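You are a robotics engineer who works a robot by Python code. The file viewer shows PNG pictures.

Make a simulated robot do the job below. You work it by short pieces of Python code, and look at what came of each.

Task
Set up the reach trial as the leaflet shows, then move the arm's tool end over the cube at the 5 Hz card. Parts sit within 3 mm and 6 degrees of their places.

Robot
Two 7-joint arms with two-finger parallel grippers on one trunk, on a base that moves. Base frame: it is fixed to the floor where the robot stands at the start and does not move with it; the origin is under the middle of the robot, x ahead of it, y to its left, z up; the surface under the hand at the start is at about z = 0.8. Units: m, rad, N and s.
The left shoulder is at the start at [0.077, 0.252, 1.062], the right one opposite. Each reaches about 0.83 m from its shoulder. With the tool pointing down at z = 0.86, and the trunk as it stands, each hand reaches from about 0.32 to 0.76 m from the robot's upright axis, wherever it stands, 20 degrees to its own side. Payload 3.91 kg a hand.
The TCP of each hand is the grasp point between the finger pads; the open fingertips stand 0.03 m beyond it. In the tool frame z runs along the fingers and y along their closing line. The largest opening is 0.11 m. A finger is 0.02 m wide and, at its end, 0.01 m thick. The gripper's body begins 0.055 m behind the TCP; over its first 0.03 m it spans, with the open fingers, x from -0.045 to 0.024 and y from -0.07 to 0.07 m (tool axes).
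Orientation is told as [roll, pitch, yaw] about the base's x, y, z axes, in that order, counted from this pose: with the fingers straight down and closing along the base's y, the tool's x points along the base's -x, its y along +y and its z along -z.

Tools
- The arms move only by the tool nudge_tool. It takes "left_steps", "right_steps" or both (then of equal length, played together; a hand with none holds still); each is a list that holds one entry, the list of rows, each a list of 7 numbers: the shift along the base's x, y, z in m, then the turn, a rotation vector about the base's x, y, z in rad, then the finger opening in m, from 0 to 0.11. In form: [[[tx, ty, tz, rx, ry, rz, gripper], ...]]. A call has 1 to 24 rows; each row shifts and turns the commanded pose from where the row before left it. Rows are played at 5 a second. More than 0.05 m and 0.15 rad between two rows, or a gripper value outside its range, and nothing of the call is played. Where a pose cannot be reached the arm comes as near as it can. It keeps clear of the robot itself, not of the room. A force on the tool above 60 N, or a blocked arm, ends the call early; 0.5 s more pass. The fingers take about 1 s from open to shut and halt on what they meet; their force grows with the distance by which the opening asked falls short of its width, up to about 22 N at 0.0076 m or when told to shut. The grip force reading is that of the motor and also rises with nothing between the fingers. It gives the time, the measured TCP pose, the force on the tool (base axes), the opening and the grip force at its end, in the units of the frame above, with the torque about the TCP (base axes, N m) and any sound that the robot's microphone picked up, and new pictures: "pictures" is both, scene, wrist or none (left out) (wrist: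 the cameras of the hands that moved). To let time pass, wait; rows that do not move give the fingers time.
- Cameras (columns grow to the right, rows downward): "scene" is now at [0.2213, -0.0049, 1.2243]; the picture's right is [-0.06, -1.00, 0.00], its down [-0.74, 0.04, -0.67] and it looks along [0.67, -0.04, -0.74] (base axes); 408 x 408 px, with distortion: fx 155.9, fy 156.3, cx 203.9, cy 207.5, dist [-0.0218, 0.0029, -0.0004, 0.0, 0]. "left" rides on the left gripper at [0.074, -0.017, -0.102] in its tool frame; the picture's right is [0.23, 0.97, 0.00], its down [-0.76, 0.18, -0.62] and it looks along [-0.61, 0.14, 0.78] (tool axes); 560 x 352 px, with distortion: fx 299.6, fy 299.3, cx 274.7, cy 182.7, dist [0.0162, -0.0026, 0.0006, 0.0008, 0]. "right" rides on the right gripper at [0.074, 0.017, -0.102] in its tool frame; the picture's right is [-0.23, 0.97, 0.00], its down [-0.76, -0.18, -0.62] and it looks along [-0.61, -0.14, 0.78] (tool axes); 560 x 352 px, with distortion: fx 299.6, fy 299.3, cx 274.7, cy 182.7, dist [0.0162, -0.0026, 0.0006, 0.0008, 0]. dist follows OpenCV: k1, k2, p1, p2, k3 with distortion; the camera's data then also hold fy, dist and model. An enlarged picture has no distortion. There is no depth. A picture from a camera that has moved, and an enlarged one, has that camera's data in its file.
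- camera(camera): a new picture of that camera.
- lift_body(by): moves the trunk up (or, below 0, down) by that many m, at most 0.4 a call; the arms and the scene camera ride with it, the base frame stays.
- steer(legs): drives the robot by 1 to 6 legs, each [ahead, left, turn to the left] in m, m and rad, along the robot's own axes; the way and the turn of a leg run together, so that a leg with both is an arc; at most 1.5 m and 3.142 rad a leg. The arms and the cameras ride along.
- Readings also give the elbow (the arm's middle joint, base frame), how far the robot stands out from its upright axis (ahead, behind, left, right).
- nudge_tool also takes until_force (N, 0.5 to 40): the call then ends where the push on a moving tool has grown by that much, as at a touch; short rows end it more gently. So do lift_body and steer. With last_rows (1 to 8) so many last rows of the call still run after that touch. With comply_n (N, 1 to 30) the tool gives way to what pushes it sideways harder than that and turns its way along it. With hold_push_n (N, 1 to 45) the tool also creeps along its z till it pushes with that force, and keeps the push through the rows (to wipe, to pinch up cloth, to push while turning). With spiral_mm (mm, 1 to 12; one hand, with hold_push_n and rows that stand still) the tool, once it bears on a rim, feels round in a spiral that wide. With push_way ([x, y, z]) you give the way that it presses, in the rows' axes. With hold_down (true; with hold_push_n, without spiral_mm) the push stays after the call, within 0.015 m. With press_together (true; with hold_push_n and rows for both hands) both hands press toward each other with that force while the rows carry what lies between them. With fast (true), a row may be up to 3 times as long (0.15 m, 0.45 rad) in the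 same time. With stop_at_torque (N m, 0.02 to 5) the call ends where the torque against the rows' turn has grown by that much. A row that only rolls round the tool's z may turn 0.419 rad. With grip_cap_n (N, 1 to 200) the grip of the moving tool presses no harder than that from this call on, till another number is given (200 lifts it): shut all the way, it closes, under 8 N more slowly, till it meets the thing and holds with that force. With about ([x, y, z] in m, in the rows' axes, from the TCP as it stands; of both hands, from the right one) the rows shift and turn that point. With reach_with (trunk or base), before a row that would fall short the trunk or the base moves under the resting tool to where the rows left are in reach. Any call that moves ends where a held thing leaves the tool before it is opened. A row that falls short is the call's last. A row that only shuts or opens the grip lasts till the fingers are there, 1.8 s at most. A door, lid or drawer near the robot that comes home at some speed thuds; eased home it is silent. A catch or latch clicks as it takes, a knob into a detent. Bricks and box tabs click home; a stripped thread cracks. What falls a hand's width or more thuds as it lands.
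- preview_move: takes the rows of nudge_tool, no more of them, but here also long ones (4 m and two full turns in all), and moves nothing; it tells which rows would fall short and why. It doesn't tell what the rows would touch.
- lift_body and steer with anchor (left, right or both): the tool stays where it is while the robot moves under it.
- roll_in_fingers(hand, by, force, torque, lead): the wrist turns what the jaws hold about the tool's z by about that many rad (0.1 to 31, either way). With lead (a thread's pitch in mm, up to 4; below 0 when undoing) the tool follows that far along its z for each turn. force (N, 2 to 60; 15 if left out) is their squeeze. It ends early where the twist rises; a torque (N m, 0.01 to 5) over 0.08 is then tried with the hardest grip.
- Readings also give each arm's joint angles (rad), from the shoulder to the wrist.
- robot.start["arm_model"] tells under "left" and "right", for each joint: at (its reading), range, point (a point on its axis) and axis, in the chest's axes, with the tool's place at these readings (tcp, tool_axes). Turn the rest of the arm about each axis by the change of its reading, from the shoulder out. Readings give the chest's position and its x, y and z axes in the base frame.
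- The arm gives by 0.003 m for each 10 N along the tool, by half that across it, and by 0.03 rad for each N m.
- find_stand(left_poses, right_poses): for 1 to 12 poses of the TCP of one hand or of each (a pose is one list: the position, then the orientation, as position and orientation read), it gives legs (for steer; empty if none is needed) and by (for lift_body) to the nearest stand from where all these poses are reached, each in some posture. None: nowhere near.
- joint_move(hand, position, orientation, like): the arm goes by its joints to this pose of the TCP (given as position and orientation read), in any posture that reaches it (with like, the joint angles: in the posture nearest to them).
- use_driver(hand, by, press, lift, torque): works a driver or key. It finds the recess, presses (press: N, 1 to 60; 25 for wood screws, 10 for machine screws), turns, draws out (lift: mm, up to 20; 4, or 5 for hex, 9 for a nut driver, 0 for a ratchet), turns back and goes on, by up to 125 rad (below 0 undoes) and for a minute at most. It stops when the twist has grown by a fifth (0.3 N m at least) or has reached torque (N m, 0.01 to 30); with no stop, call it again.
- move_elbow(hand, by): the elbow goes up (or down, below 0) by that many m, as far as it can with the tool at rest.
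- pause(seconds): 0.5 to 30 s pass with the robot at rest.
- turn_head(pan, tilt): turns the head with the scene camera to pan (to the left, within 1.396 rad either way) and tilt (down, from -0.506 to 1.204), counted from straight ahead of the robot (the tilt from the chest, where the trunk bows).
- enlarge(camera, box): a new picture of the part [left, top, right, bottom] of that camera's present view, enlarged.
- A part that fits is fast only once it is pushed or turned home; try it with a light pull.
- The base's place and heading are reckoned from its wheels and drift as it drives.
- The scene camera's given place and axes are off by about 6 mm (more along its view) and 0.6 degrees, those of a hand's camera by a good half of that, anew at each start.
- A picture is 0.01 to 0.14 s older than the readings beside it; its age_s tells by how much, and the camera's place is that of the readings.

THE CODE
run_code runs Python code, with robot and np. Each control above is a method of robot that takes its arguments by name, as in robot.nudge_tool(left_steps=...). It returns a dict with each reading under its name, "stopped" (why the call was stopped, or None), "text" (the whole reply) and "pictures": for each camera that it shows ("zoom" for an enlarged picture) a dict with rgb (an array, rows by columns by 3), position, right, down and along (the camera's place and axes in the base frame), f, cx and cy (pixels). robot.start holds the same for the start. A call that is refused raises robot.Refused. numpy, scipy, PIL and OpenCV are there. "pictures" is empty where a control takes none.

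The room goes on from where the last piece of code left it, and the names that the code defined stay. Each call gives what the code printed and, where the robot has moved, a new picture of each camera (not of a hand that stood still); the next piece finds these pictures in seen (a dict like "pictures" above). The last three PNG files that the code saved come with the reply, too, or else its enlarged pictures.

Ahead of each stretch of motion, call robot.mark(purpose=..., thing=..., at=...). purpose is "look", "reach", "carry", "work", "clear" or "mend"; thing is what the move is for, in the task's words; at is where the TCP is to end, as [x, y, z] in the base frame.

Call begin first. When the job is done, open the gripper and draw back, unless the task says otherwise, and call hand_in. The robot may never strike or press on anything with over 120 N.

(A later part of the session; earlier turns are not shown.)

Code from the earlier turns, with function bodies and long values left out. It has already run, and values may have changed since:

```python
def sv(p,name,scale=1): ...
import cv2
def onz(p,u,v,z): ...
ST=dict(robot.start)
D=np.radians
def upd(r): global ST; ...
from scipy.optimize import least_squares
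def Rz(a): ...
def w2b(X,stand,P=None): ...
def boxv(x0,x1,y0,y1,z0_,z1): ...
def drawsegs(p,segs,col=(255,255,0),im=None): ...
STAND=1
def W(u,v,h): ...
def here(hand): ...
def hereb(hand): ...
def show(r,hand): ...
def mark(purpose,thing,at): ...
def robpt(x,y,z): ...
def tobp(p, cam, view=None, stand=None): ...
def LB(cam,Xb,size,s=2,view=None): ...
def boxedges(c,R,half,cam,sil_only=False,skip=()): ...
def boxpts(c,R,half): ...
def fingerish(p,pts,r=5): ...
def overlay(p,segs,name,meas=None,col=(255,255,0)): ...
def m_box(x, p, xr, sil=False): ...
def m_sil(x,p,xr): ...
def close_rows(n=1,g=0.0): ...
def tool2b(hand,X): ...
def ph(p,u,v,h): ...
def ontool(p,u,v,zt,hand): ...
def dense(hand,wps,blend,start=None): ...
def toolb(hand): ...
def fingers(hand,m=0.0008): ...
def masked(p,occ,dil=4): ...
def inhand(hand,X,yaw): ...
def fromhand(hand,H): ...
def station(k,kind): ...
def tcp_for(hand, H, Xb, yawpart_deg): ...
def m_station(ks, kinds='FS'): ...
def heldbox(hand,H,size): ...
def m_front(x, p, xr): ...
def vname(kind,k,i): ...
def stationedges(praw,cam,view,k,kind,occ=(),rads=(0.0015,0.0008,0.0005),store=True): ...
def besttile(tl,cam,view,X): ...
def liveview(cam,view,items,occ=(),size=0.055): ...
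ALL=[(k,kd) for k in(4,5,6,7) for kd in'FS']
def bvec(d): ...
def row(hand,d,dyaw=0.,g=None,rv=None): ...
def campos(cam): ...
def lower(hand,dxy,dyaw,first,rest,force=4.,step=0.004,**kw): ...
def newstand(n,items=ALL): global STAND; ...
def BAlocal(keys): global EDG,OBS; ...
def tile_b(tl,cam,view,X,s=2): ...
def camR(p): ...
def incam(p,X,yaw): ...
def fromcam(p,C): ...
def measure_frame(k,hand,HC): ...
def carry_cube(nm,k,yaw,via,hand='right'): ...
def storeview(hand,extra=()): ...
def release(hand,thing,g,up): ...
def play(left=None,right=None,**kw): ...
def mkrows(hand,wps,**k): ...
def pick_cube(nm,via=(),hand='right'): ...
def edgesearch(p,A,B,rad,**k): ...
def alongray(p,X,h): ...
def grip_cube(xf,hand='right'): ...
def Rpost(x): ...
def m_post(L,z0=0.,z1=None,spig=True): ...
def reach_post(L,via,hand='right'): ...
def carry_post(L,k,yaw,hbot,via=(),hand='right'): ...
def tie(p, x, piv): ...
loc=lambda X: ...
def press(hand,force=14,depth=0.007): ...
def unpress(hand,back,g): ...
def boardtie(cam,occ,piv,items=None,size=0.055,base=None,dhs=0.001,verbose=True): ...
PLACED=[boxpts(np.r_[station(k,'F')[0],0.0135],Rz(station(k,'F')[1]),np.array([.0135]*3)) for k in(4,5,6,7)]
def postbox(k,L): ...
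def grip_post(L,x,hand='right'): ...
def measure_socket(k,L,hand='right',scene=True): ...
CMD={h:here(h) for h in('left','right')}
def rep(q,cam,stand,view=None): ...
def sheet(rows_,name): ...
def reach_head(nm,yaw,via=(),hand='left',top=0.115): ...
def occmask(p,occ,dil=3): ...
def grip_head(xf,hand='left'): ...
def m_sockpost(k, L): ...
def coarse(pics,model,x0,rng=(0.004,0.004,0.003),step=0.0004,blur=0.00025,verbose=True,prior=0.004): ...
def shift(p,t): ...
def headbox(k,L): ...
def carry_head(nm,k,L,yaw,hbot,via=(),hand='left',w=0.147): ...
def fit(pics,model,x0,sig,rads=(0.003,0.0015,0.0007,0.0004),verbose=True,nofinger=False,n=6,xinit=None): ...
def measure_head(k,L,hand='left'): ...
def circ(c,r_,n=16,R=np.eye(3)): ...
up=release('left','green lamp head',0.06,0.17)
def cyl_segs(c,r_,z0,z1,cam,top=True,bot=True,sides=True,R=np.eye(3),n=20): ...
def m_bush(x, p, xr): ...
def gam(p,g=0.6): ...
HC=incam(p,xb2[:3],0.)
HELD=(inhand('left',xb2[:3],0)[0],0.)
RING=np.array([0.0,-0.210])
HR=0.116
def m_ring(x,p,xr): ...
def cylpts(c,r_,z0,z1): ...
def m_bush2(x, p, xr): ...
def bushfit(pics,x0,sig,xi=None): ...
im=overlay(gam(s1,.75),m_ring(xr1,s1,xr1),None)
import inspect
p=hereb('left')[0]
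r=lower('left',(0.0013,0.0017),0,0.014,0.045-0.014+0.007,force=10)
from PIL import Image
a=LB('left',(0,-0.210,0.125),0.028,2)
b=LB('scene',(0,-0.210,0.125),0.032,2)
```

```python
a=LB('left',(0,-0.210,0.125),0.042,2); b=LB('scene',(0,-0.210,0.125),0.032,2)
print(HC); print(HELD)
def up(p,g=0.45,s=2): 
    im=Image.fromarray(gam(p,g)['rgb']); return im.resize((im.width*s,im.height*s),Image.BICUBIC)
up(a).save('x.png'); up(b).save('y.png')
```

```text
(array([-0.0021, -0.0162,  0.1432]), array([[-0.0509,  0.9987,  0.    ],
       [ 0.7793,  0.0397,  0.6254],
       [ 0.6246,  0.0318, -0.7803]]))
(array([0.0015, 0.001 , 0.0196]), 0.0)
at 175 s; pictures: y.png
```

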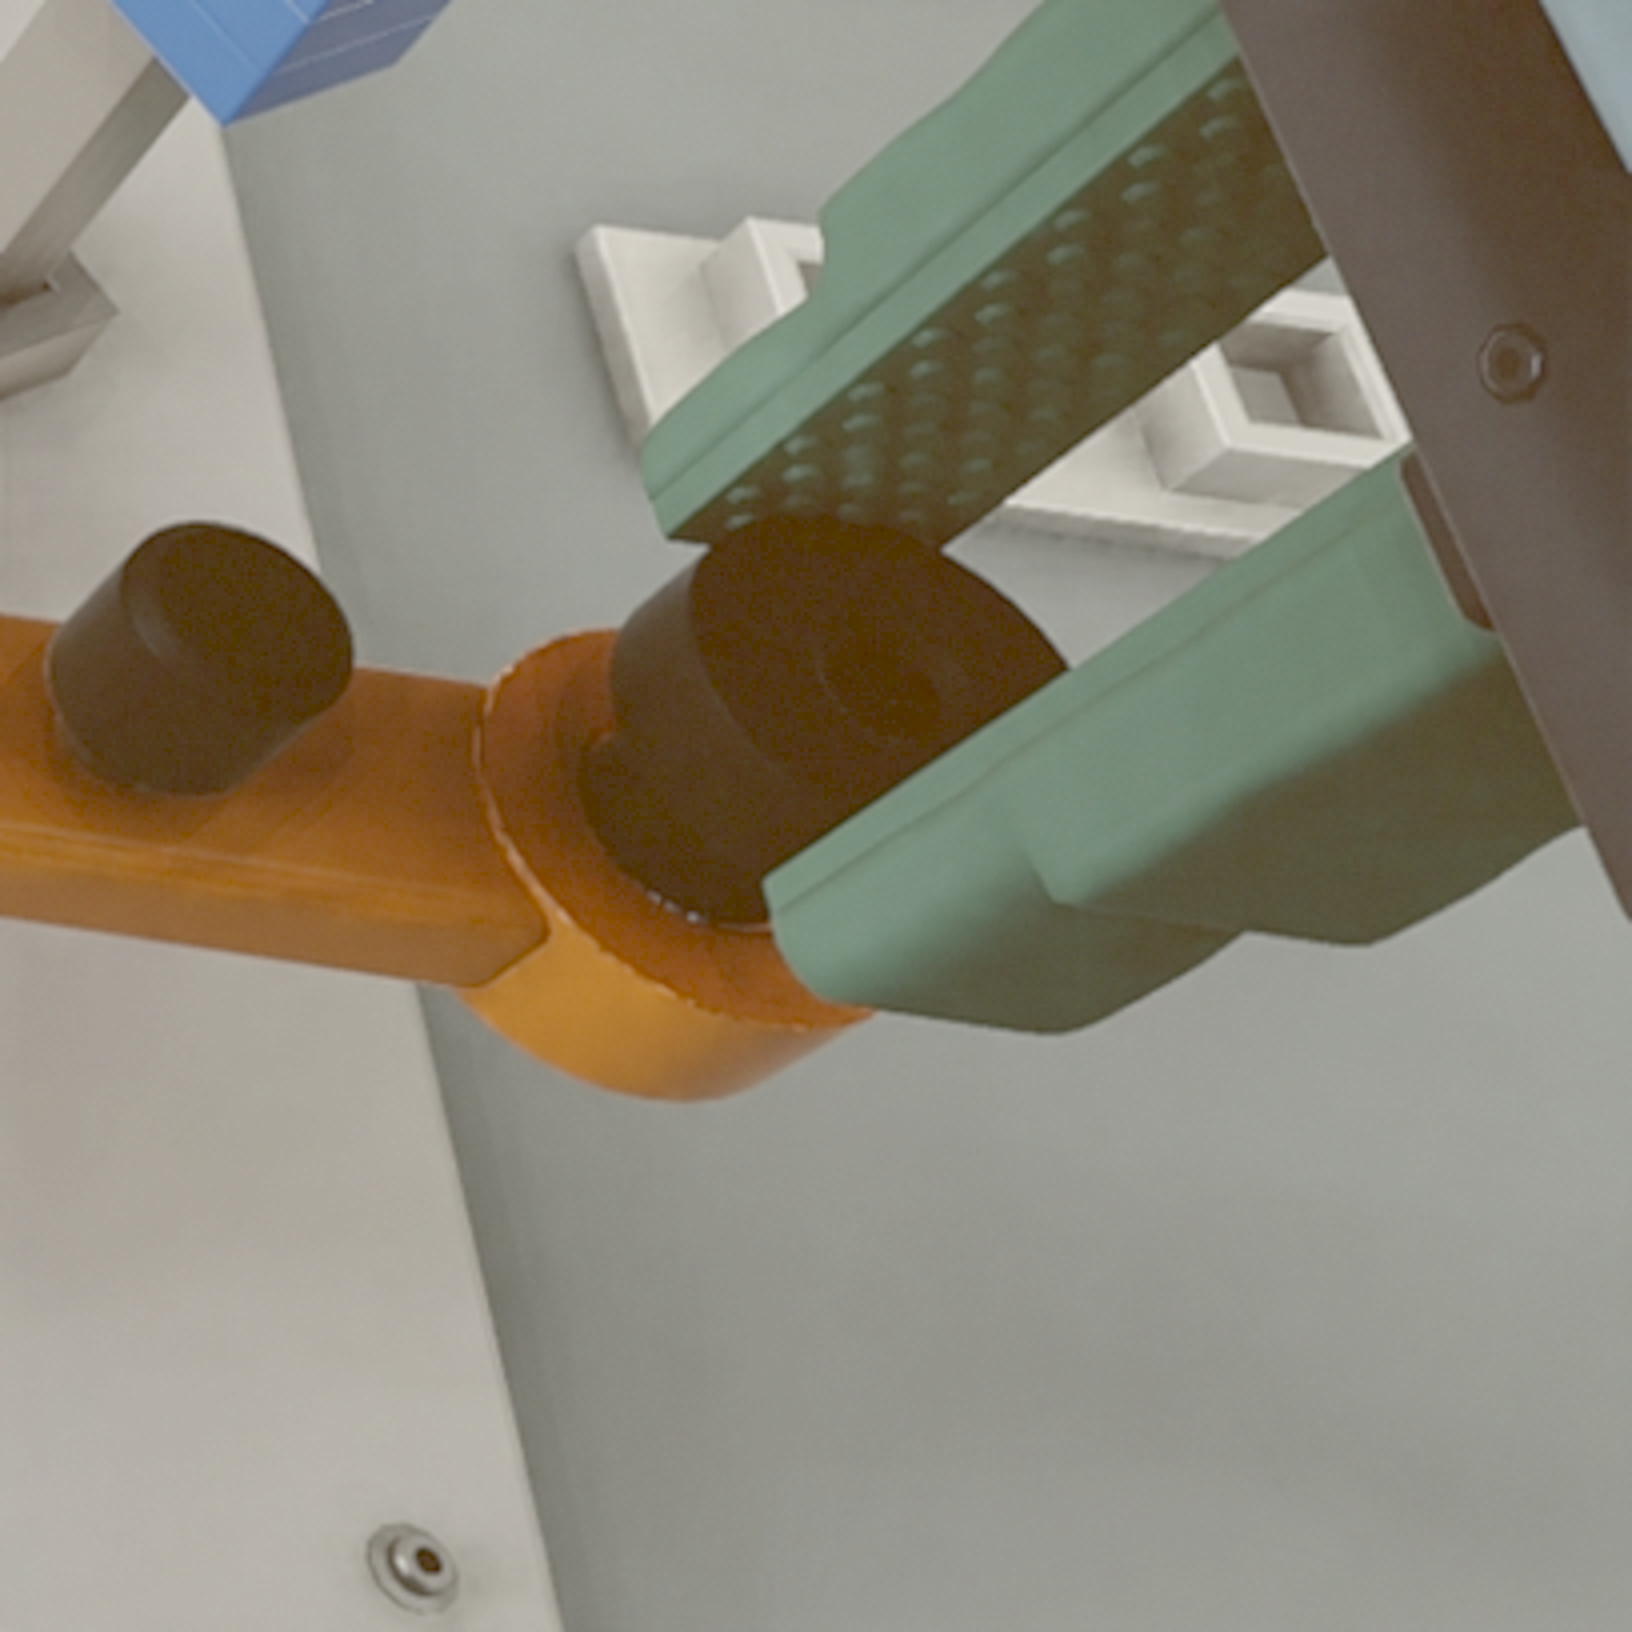

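```python
print(a['rgb'].shape,b['rgb'].shape)
A_=gam(a,0.45); B_=gam(b,0.45)
P,R=toolb('left'); top=P+R@HELD[0]; print('bush top by hand',top, fromcam(a,HC)[0])
fo=fingers('left')
res={}
for nm,p in(('L',A_),('S',B_)):
    occ=fo+[cylpts(top,0.0165,-0.029,0.001)]+[boxv(-0.0125,0.0125,-0.194,-0.10,0.09,0.116)]
    pm=masked(p,occ)
    x=coarse([pm],lambda x,p,xr:cyl_segs(x[:3],x[3],0,0,p['position'],bot=False,sides=False,n=24),[0,-0.210,HR,0.018],rng=(0.005,0.005,0))
    xr=fit([pm],lambda x,p,xr:cyl_segs(x[:3],x[3],0,0,p['position'],bot=False,sides=False,n=24),x,[0.01,0.01,1e-6,1e-6],rads=(0.001,0.0005))
    m1=fit.meas[0]
    pm2=masked(p,fo)
    mb=lambda x,p,xr:cyl_segs(x[:3],0.015,-0.012,0,p['position'])
    x=coarse([pm2],mb,np.r_[top[:2]+xr[:2]-RING,top[2]],rng=(0.004,0.004,0))
    xb=fit([pm2],mb,x,[0.01,0.01,1e-6],rads=(0.001,0.0005))
    print(nm,'ring',xr[:3],'bush',xb,'ring-bush',np.round((xr[:2]-xb[:2])*1e3,2))
    res[nm]=(p,xr,xb)
    segs=m_ring(np.r_[xr[:4],0.009],p,None)+m_bush2(np.r_[xb,0.0085,0.0285,0,0],p,None)
    overlay(p,segs,nm+'.png',list(m1)+list(fit.meas[0]))
```

```text
(700, 1120, 3) (816, 816, 3)
bush top by hand [ 0.0006 -0.2081  0.1426] [-0.0019 -0.2082  0.1439]
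   coarse [-1.8  1.   0. ] score 0.768 median 0.307 n 3
fit [-0.0024 -0.2096  0.116   0.018 ] n 18 med|r| mm 0.065 inl 18
   coarse [ 0.  -1.2  0. ] score 0.577 median 0.303 n 37
fit [-0.0016 -0.2089  0.1426] n 98 med|r| mm 0.153 inl 85
L ring [-0.0024 -0.2096  0.116 ] bush [-0.0016 -0.2089  0.1426] ring-bush [-0.79 -0.74]
   coarse [-5. -5.  0.] score 0.000 median 0.000 n 0
fit [-0.0043 -0.2153  0.116   0.018 ] n 4 med|r| mm 0.078 inl 4
   coarse [2.8 2.4 0. ] score 0.541 median 0.246 n 22
fit [-0.0005 -0.2111  0.1426] n 62 med|r| mm 0.113 inl 48
S ring [-0.0043 -0.2153  0.116 ] bush [-0.0005 -0.2111  0.1426] ring-bush [-3.79 -4.15]
at 175 s; pictures: L.png, S.png
```

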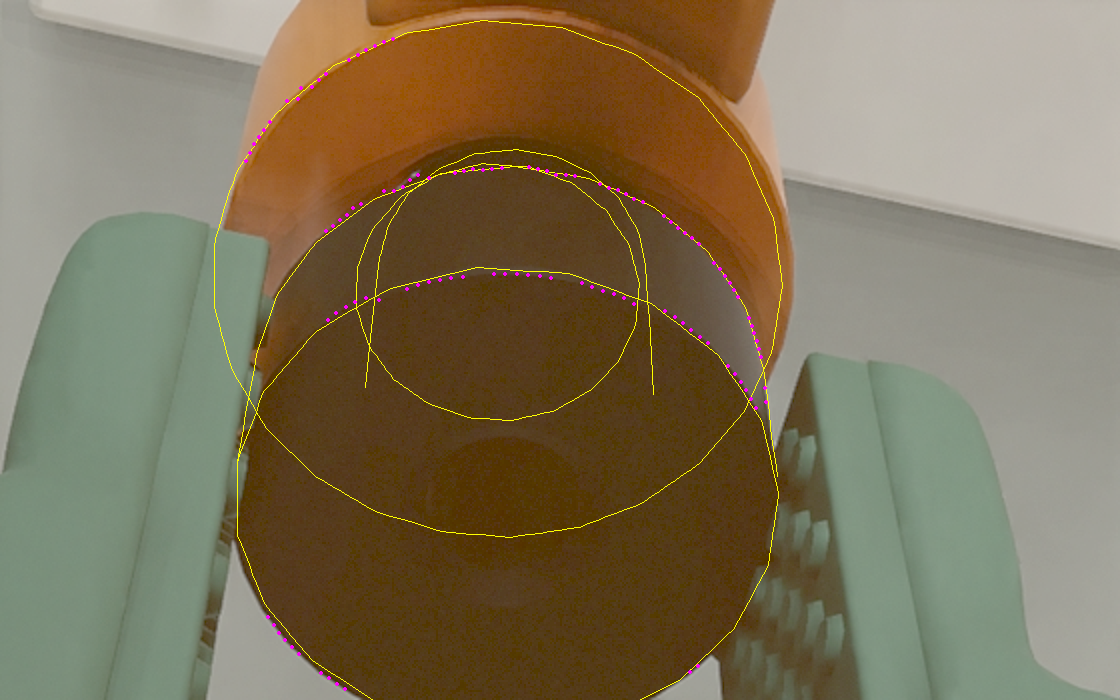

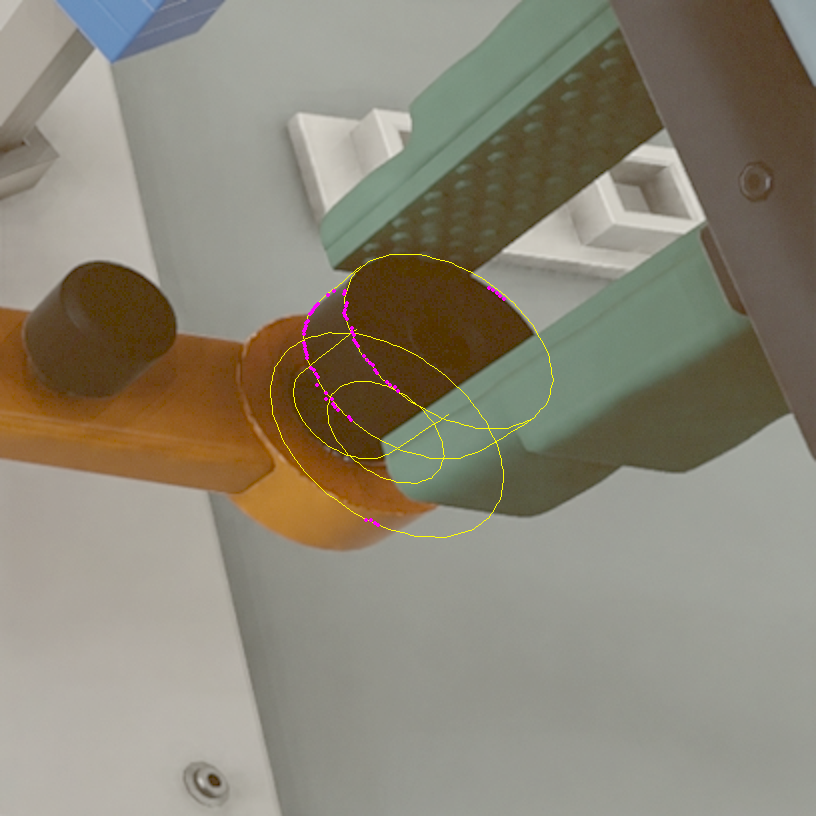

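```python
def circ(p,pts,h,r=None):
    X=np.array([onz(p,u,v,h) for u,v in pts])[:,:2] if onz.__code__.co_argcount==4 else np.array([onz(p,(u,v),h) for u,v in pts])[:,:2]
    f=lambda x:np.linalg.norm(X-x[:2],axis=1)-(x[2] if r is None else r)
    s=least_squares(f,np.r_[0,-0.21,0.015],x_scale=0.001); return s.x,np.round(s.fun*1e3,2)
mr=lambda x,p,xr:cyl_segs(x[:3],x[3],0,0,p['position'],bot=False,sides=False,n=32)
out={}
for nm,p,pts in(('L',A_,[(225,228),(245,160),(290,100),(390,38),(740,105),(785,195),(793,280),(778,360)]),('S',B_,[(305,314),(270,322),(245,345),(238,385),(255,430),(290,470),(345,500),(400,512),(435,507)])):
    c,e=circ(p,pts,HR); print(nm,'manual ring',np.round(c,4),e)
    xb=res[nm][2]
    pm=masked(p,fingers('left')+[cylpts(xb,0.0155,-0.0125,0.0005)])
    xr=fit([pm],mr,[c[0],c[1],HR,c[2]],[0.01,0.01,1e-6,0.001],rads=(0.0006,0.0004))
    print(nm,'ring-bush',np.round((xr[:2]-xb[:2])*1e3,2))
    out[nm]=xr
    segs=m_ring(np.r_[xr[:4],0.009],p,None)+m_bush2(np.r_[xb,0.0085,0.0266,0,0],p,None)
    overlay(p,segs,nm+'.png',list(fit.meas[0]))
```

```text
L manual ring [-0.0018 -0.2087  0.018 ] [ 0.08  0.17 -0.02 -0.4   0.38  0.05 -0.21 -0.06]
fit [-0.0017 -0.2089  0.116   0.0179] n 89 med|r| mm 0.076 inl 89
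L ring-bush [-0.11 -0.05]
S manual ring [-0.0013 -0.2103  0.0177] [ 0.04 -0.1  -0.1   0.06  0.18  0.2  -0.42 -0.16  0.3 ]
fit [-0.0012 -0.2102  0.116   0.0173] n 78 med|r| mm 0.149 inl 59
S ring-bush [-0.66  0.95]
at 175 s; pictures: L.png, S.png
```

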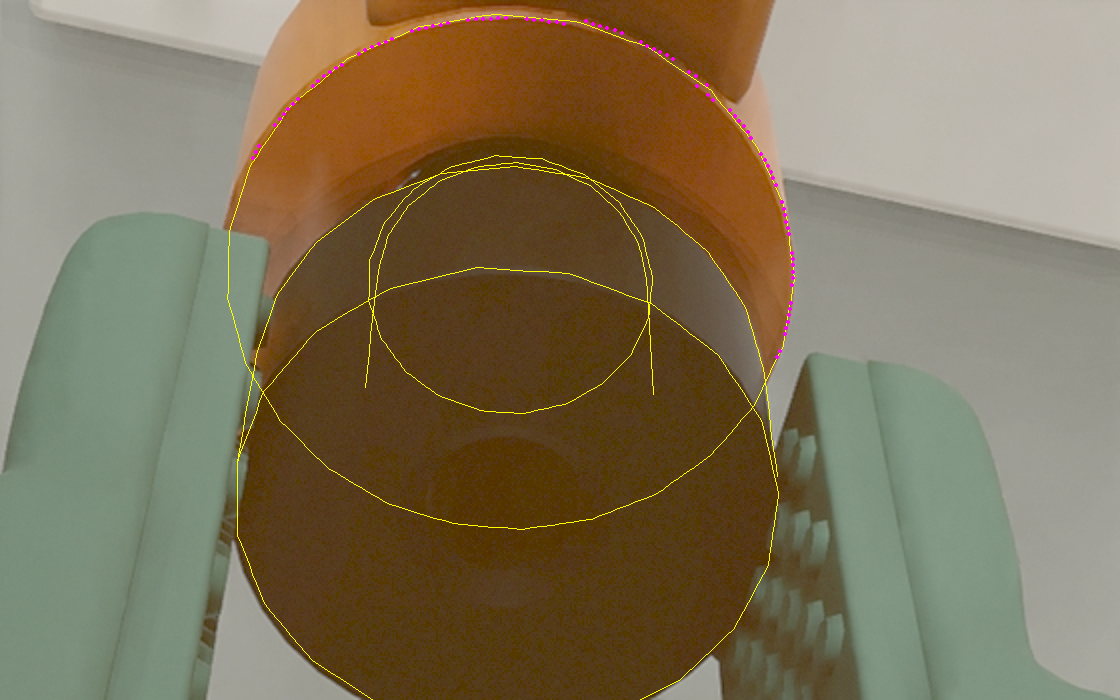

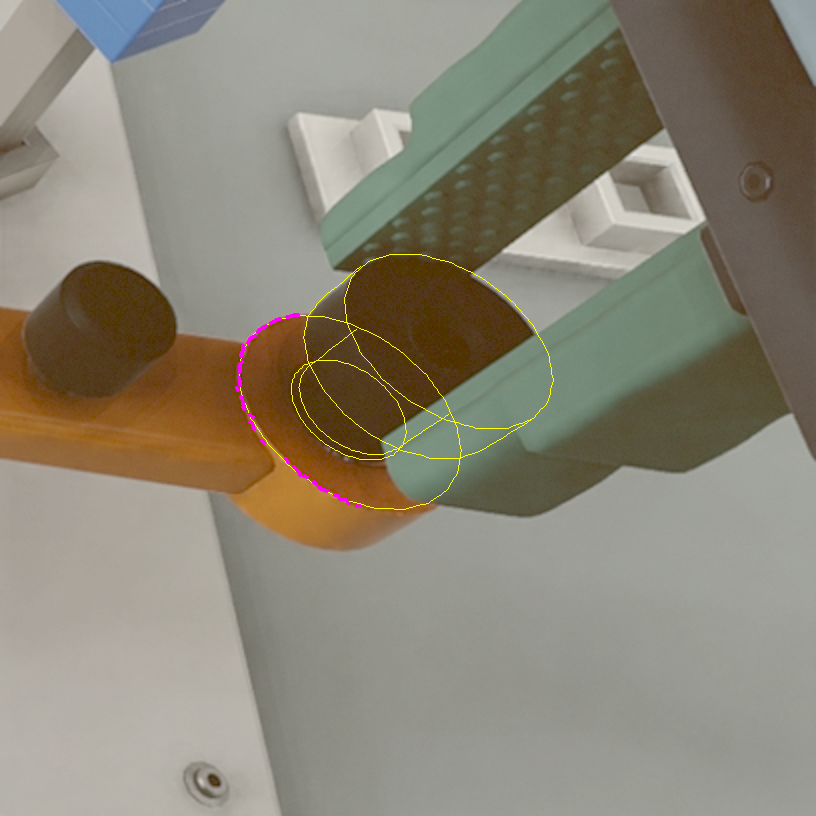

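```python
a2=LB('left',(-0.0017,-0.2000,0.116),0.016,2); b2=LB('scene',(-0.006,-0.205,0.116),0.016,2)
def stretch(p,lo=0,hi=70,g=0.7,bl=1.5):
    im=cv2.GaussianBlur(np.asarray(p['rgb']).astype(np.float32),(0,0),bl); return dict(p,rgb=(255*np.clip((im-lo)/(hi-lo),0,1)**g).astype(np.uint8))
A2=stretch(a2); B2=stretch(b2)
for nm,p in(('L',A2),('S',B2)):
    xr=out[nm]
    im=drawsegs(p,[(np.r_[xr[:2],HR]+[r_*np.cos(t),r_*np.sin(t),0],np.r_[xr[:2],HR]+[r_*np.cos(t+.03),r_*np.sin(t+.03),0]) for r_ in(0.009,0.010,0.011) for t in np.arange(0,6.28,0.2618)],(0,255,255)); im.save(nm+'.png')
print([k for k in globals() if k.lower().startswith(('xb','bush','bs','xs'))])
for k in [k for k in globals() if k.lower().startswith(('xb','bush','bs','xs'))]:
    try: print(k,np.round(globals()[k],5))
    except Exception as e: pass
```

```text
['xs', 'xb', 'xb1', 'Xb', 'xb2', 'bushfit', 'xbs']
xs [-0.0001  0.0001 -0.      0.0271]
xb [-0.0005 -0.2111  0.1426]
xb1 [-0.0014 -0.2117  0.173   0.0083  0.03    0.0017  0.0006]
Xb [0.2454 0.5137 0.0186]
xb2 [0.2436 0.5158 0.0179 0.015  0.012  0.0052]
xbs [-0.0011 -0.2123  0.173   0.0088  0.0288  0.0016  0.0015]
at 175 s; pictures: L.png, S.png
```

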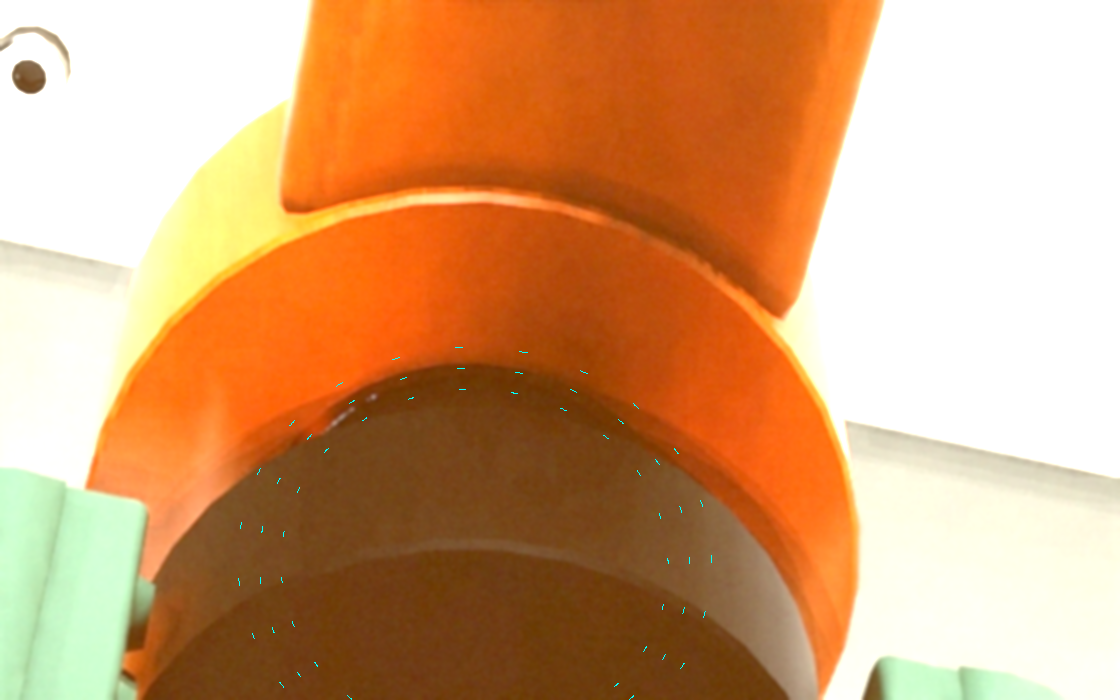

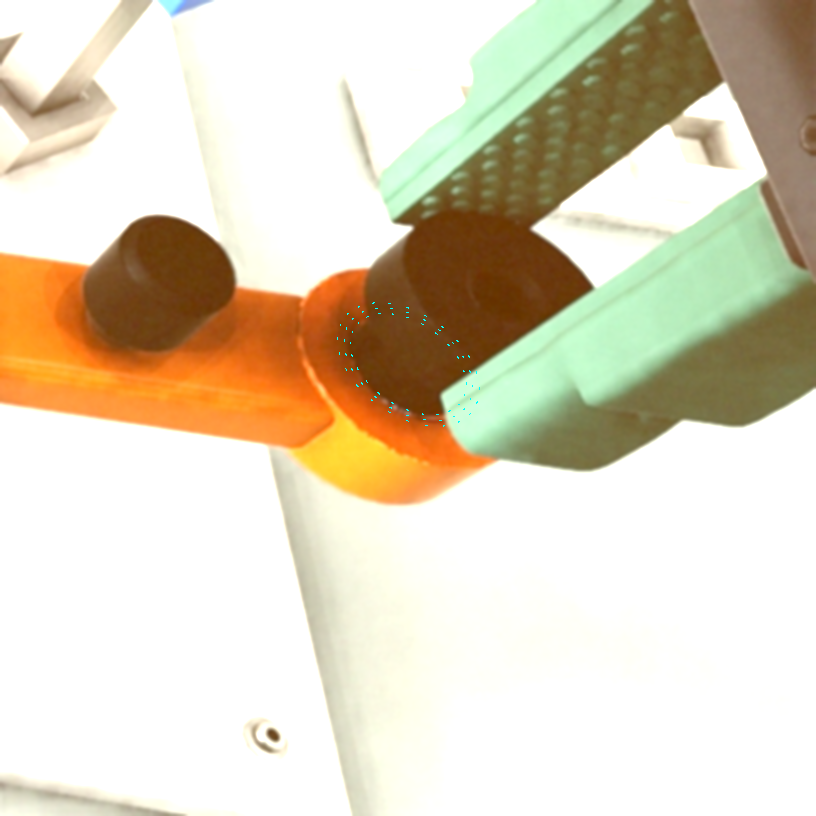

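```python
print(CMD['left'][0]-here('left')[0])
p=hereb('left')[0]
mark('carry','black bush',W(p[0]-0.0003,p[1]-0.0013,p[2]-0.0165))
c0=campos('left')
rows=[row('left',(-0.0003,-0.0013,0.0003)),row('left',(0,0,-0.0015)),row('left',(0,0,-0.002))]+[row('left',(0,0,-0.0035))]*5
r=play(left=rows,until_force=10); show(r,'left'); print(np.round((campos('left')-c0)*1e3,1), np.round((hereb('left')[0]-p)*1e3,1)); print([l for l in r['text'].split('\n') if 'heard' in l])
```

```text
[ 0.0002 -0.0005  0.    ]
   [left] rows 8 moved-commanded (board, mm) [-0.2  0.5  6.4]
left t=177.4 b=[-0.001  -0.2103  0.1479] yaw=-89.93 rp=[0.   0.11] F=[0.0, 0.2, 0.1] T=[0.01, -0.06, 0.03] w=0.0283 gf=15.1 elbow=[0.0589 0.0905 0.3235] q=[2.367, -0.112, -1.536, 1.511, 1.801, -1.593, 0.291] stopped=stopped in row 8 (left hand): the force on the tool changed by as much as was asked; the commanded pose now lies on the row's line, as far along as the tool got
   > left joints allow a turn about the tool's z of: [3.316, -2.793]
   > heard: snap
   > stopped in row 8 (left hand): the force on the tool changed by as much as was asked; the commanded pose now lies on the row's line, as far along as the tool got
[  0.1  -1.  -14.7] [ -0.5  -0.8 -14.3]
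['heard: snap']
at 177 s; pictures: scene, left
```

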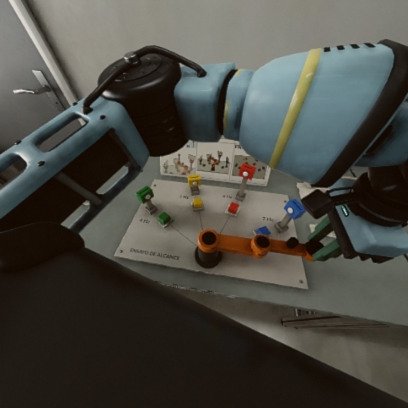

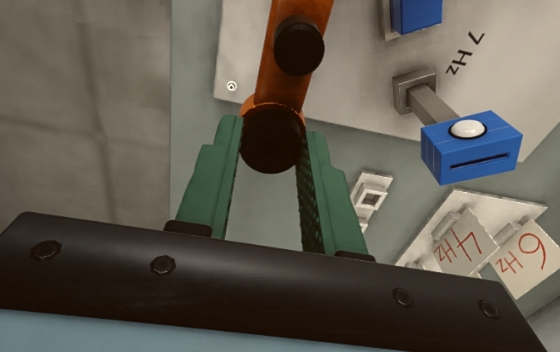

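```python
a=LB('left',(0,-0.210,0.12),0.042,2); b=LB('scene',(0,-0.210,0.12),0.032,2)
A_=gam(a,0.45); B_=gam(b,0.45)
for nm,p in(('L',A_),('S',B_)):
    pm=masked(p,fingers('left')+[cylpts(np.r_[out[nm][:2],0.128],0.0155,-0.0115,0.0005)])
    xr=fit([pm],mr,[out[nm][0],out[nm][1],HR,0.0178],[0.01,0.01,1e-6,1e-4],rads=(0.0015,0.0006,0.0004))
    m1=list(fit.meas[0])
    pm2=masked(p,fingers('left')); mb=lambda x,p,xr:cyl_segs(x[:3],0.015,-0.012,0,p['position'])
    xb=fit([pm2],mb,np.r_[xr[:2],0.128],[1e-6,1e-6,0.01],rads=(0.0015,0.0006,0.0004))
    overlay(p,mr(xr,p,None)+mb(xb,p,None),nm+'.png',m1+list(fit.meas[0]))
```

```text
fit [-0.0012 -0.2099  0.116   0.0178] n 58 med|r| mm 0.026 inl 58
fit [-0.0012 -0.2099  0.1284] n 125 med|r| mm 0.108 inl 109
fit [-0.0017 -0.2101  0.116   0.0178] n 49 med|r| mm 0.123 inl 41
fit [-0.0017 -0.2101  0.1288] n 64 med|r| mm 0.115 inl 57
at 177 s; pictures: L.png, S.png
```

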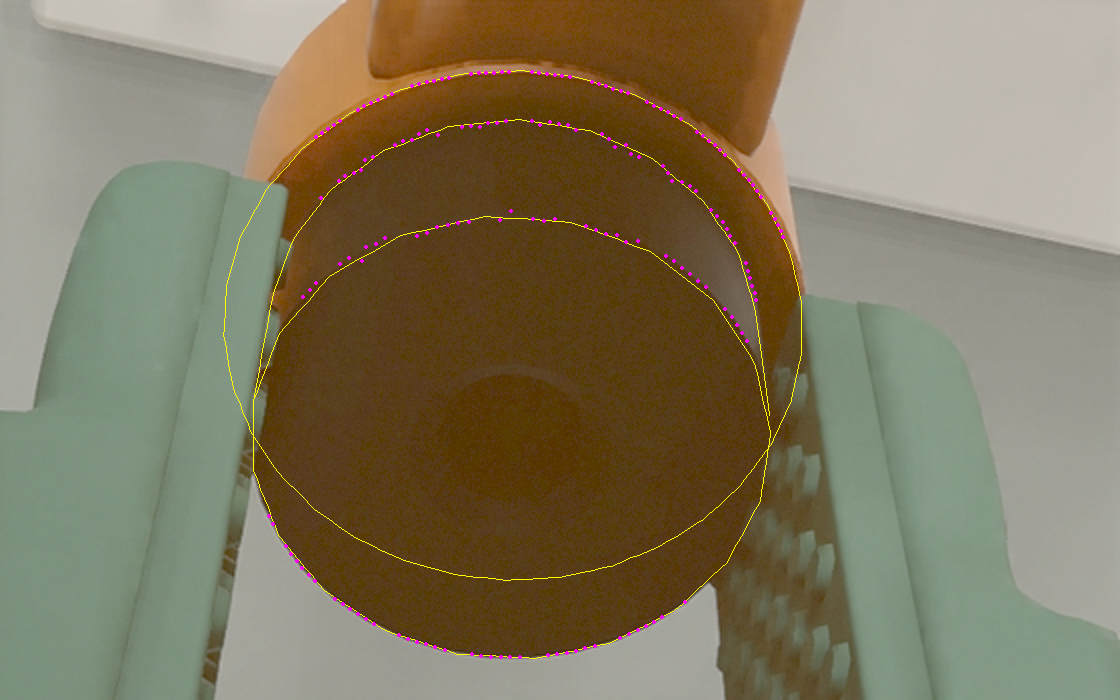

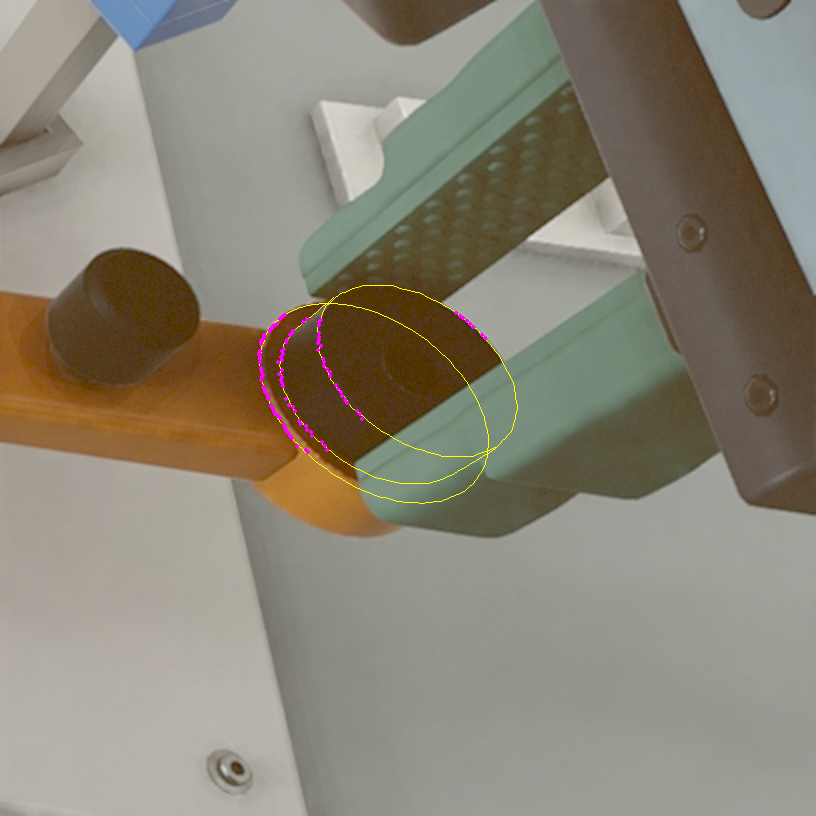

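```python
p=hereb('left')[0]; c0=campos('left')
mark('work','black bush',W(p[0],p[1],p[2]+0.001))
r=play(left=[row('left',(0,0,0.001))]*4,until_force=2.5); show(r,'left'); print(np.round((campos('left')-c0)*1e3,1), np.round((hereb('left')[0]-p)*1e3,1))
```

```text
[left] rows 4 moved-commanded (board, mm) [ 0.  0. -4.]
left t=178.4 b=[-0.001  -0.2103  0.1479] yaw=-89.93 rp=[-0.11  0.11] F=[0.3, 0.8, -0.1] T=[0.02, -0.05, 0.03] w=0.0283 gf=14.7 elbow=[0.0589 0.0905 0.3235] q=[2.367, -0.112, -1.534, 1.511, 1.801, -1.593, 0.291] stopped=stopped in row 3 (left hand): the force on the tool changed by as much as was asked; the commanded pose now lies on the row's line, as far along as the tool got
   > left joints allow a turn about the tool's z of: [3.316, -2.793]
   > stopped in row 3 (left hand): the force on the tool changed by as much as was asked; the commanded pose now lies on the row's line, as far along as the tool got
[ 0.1 -0.1 -0. ] [0. 0. 0.]
at 178 s; pictures: scene
```

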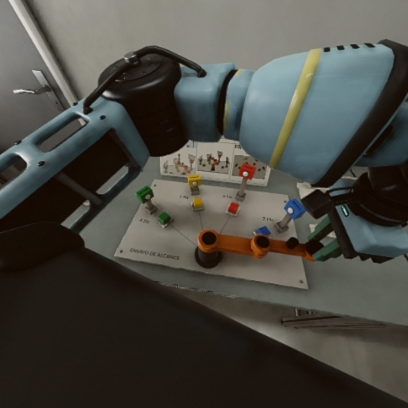

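```python
park=robpt(0.38,0.43,1.04); print(w2b(park,STAND), w2b(robpt(0,0,0.8),STAND))
p0=hereb('left')[0]
mark('clear','black bush',park)
r=play(left=close_rows(1,0.045))
rows=mkrows('left',[(W(p0[0],p0[1],0.215),None),(park,None)],blend=0.04); print(len(rows))
r=play(left=rows); show(r,'left')
```

```text
[0.1046 0.3324 0.226 ] [-0.3646  0.002  -0.014 ]
   [left] rows 1 moved-commanded (board, mm) [0. 0. 0.]
17
   [left] rows 17 moved-commanded (board, mm) [-0.9  2.1 -1.5]
left t=182.7 b=[0.1034 0.3351 0.2245] yaw=-89.93 rp=[-0.11  0.  ] F=[0.5, -0.6, -0.1] T=[0.03, -0.02, 0.01] w=0.0446 gf=0.1 elbow=[-0.0903  0.5339  0.2771] q=[2.389, 1.426, -1.307, 2.016, 1.848, -2.016, -0.681] stopped=None
   > left joints allow a turn about the tool's z of: [2.269, -3.665]
at 183 s; pictures: scene, left
```

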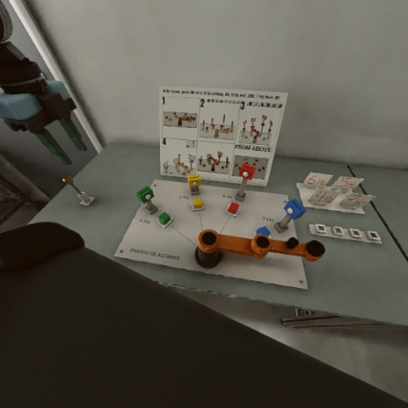

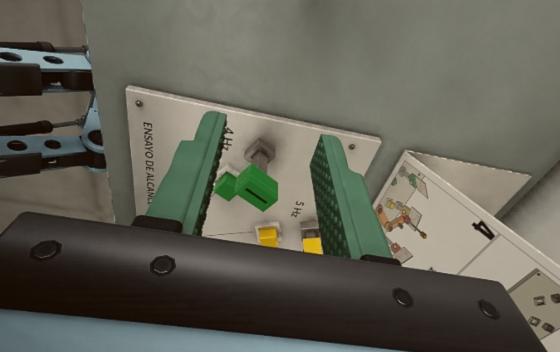

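```python
liveview('scene','S29',ALL,PLACED); BAlocal(['vS29'])
CARDB={}
for k,X in {4:(0.25,-0.35,0.02),7:(0.25,-0.45,0.02),6:(0.325,-0.35,0.02),5:(0.325,-0.45,0.02)}.items():
    CARDB[k]=LB('scene',X,0.07,2,'S29')
PRB=LB('scene',(0.13,0.455,0.05),0.07,2,'S29')
sheet([[Image.fromarray(CARDB[k]['rgb']) for k in(4,7)]],'x.png')
sv(PRB,'y.png')
```

```text
S29 [4, 2, 5, 4, 1, 2, 0, 3]
vS29 [-0.17 -0.91  0.69 -0.14  0.15  0.25] [0.59 0.56 0.2  1.16 1.1  0.3 ]
at 183 s; pictures: x.png, y.png
```

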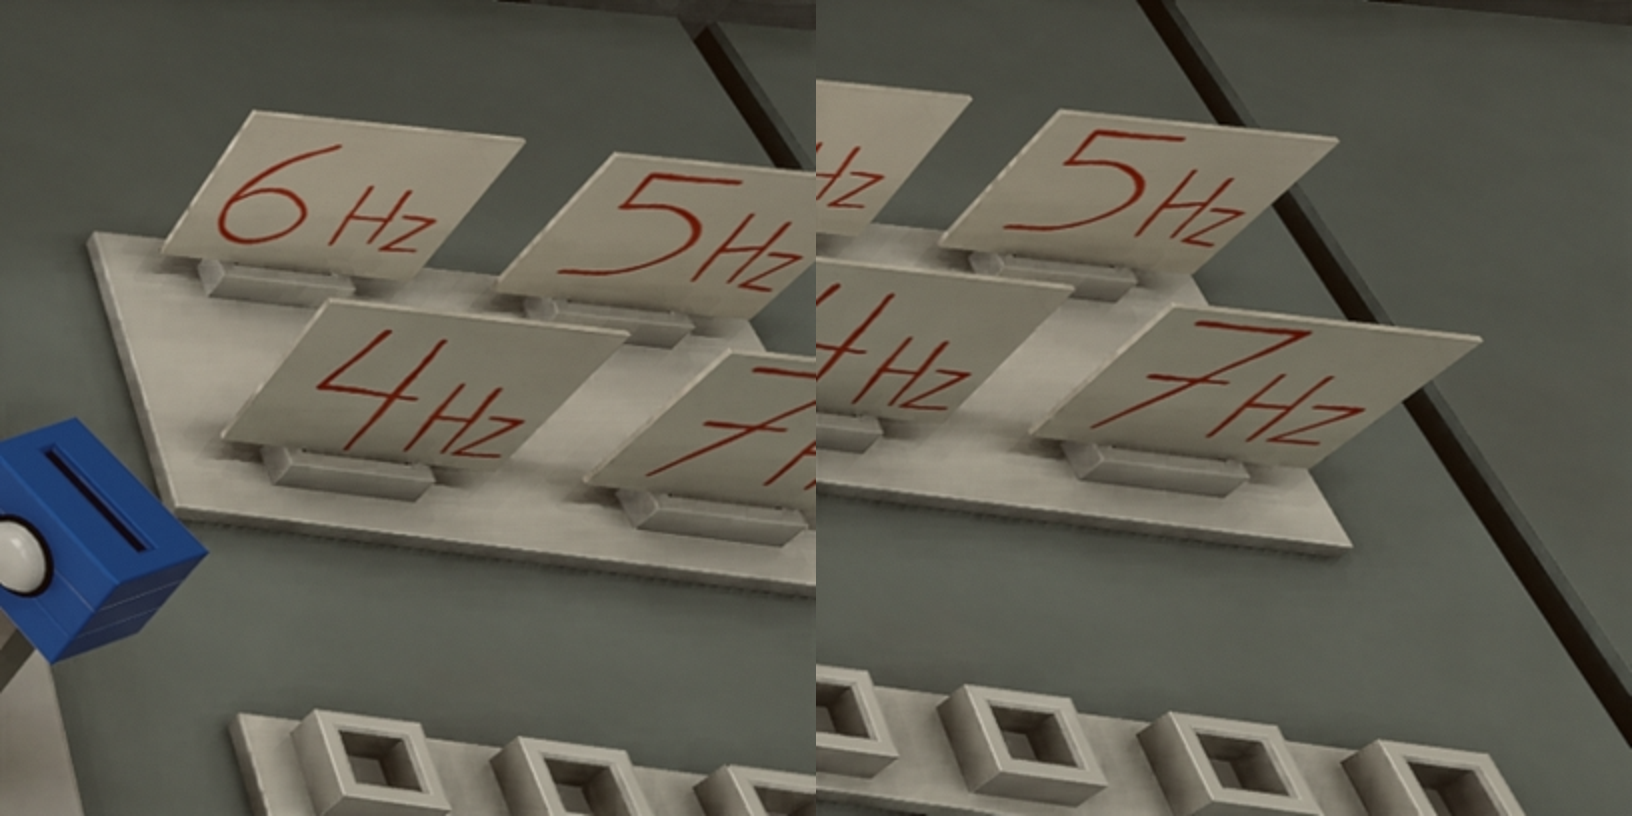

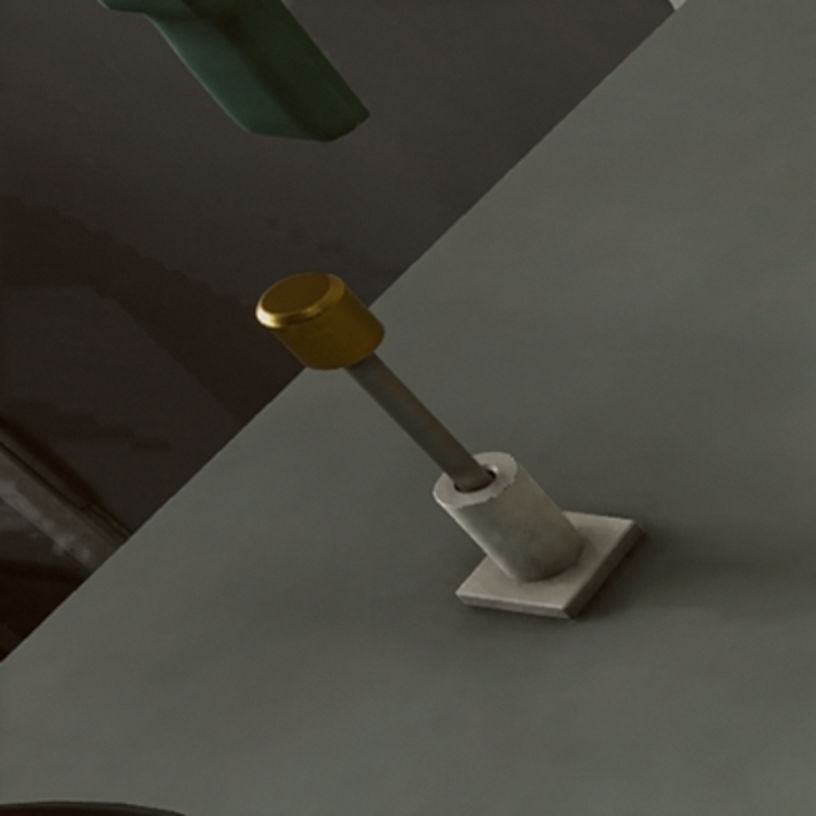

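```python
pr=robpt(0.42,-0.45,1.04); a0,b0,h0=ST['robot x, y, heading']
tgt=Rz(D(26))@(here('right')[0]-[a0,b0,0])+[a0,b0,0]
mark('reach','4 Hz card',tgt)
r=robot.steer(legs=[[0,0,float(D(26))]]); upd(r); print(r['stopped'],ST['robot x, y, heading'])
r=robot.turn_head(pan=-0.4,tilt=0.9); upd(r)
CMD={h:here(h) for h in('left','right')}
newstand(4); liveview('scene','S30',ALL,PLACED); BAlocal(['bd4','vS30'])
print(hereb('left'),hereb('right'))
```

```text
None [0.1826, 0.2228, -0.086]
coarse [-0.001 -0.007 -0.012] 295.68195318549255 [194.9638 273.1391]
S30 [4, 3, 2, 4, 3, 2, 0, 4]
bd4 [ 529.49  114.12 -296.7 ] [1.08 1.15 1.62]
vS30 [-0.   -0.2  -0.26 -0.39  0.14 -0.11] [1.   0.82 0.68 0.99 1.17 1.31]
(array([-0.0835,  0.506 ,  0.225 ]), np.float64(-64.4178006375057)) (array([ 0.1407, -0.3483,  0.2249]), np.float64(-90.2009014183927))
at 186 s; pictures: scene, right, left, 1042_zoom.png, 1043_zoom.png, 1044_zoom.png
```

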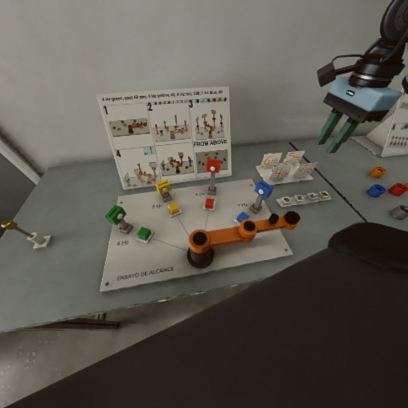

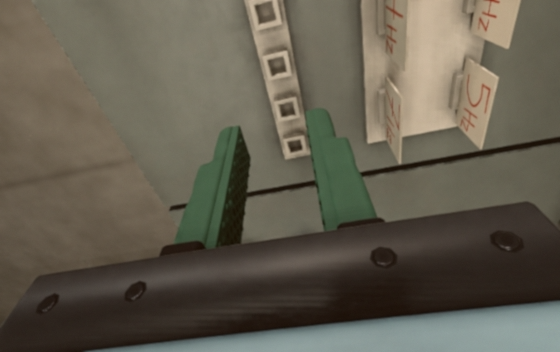

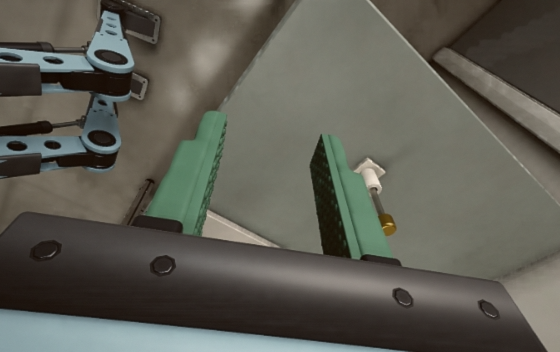

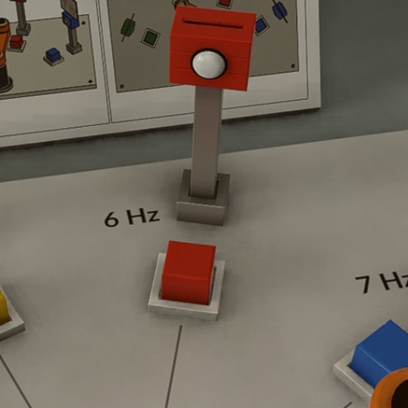

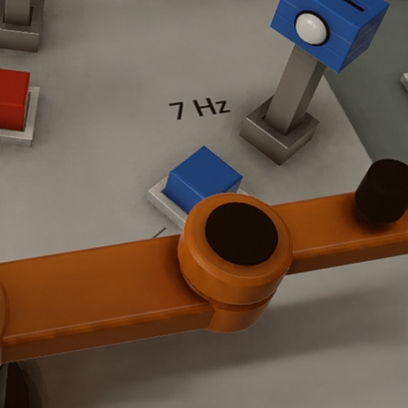

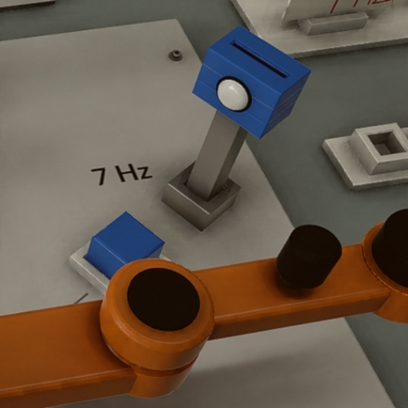

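```python
CARDA={};CARDR={}
for k,X in {4:(0.25,-0.35,0.02),7:(0.25,-0.45,0.02),6:(0.325,-0.35,0.02),5:(0.325,-0.45,0.02)}.items():
    CARDA[k]=LB('scene',X,0.07,2,'S30')
    try: CARDR[k]=LB('right',X,0.05,2)
    except Exception as e: print(k,e)
PRL=LB('left',(0.13,0.455,0.05),0.07,2); PRA=LB('scene',(0.13,0.455,0.05),0.07,2,'S30')
sheet([[Image.fromarray(CARDA[k]['rgb']) for k in(4,7)]],'x.png')
sv(CARDR[7],'y.png'); sv(CARDR[5],'z.png')
```

```text
at 186 s; pictures: x.png, y.png, z.png
```

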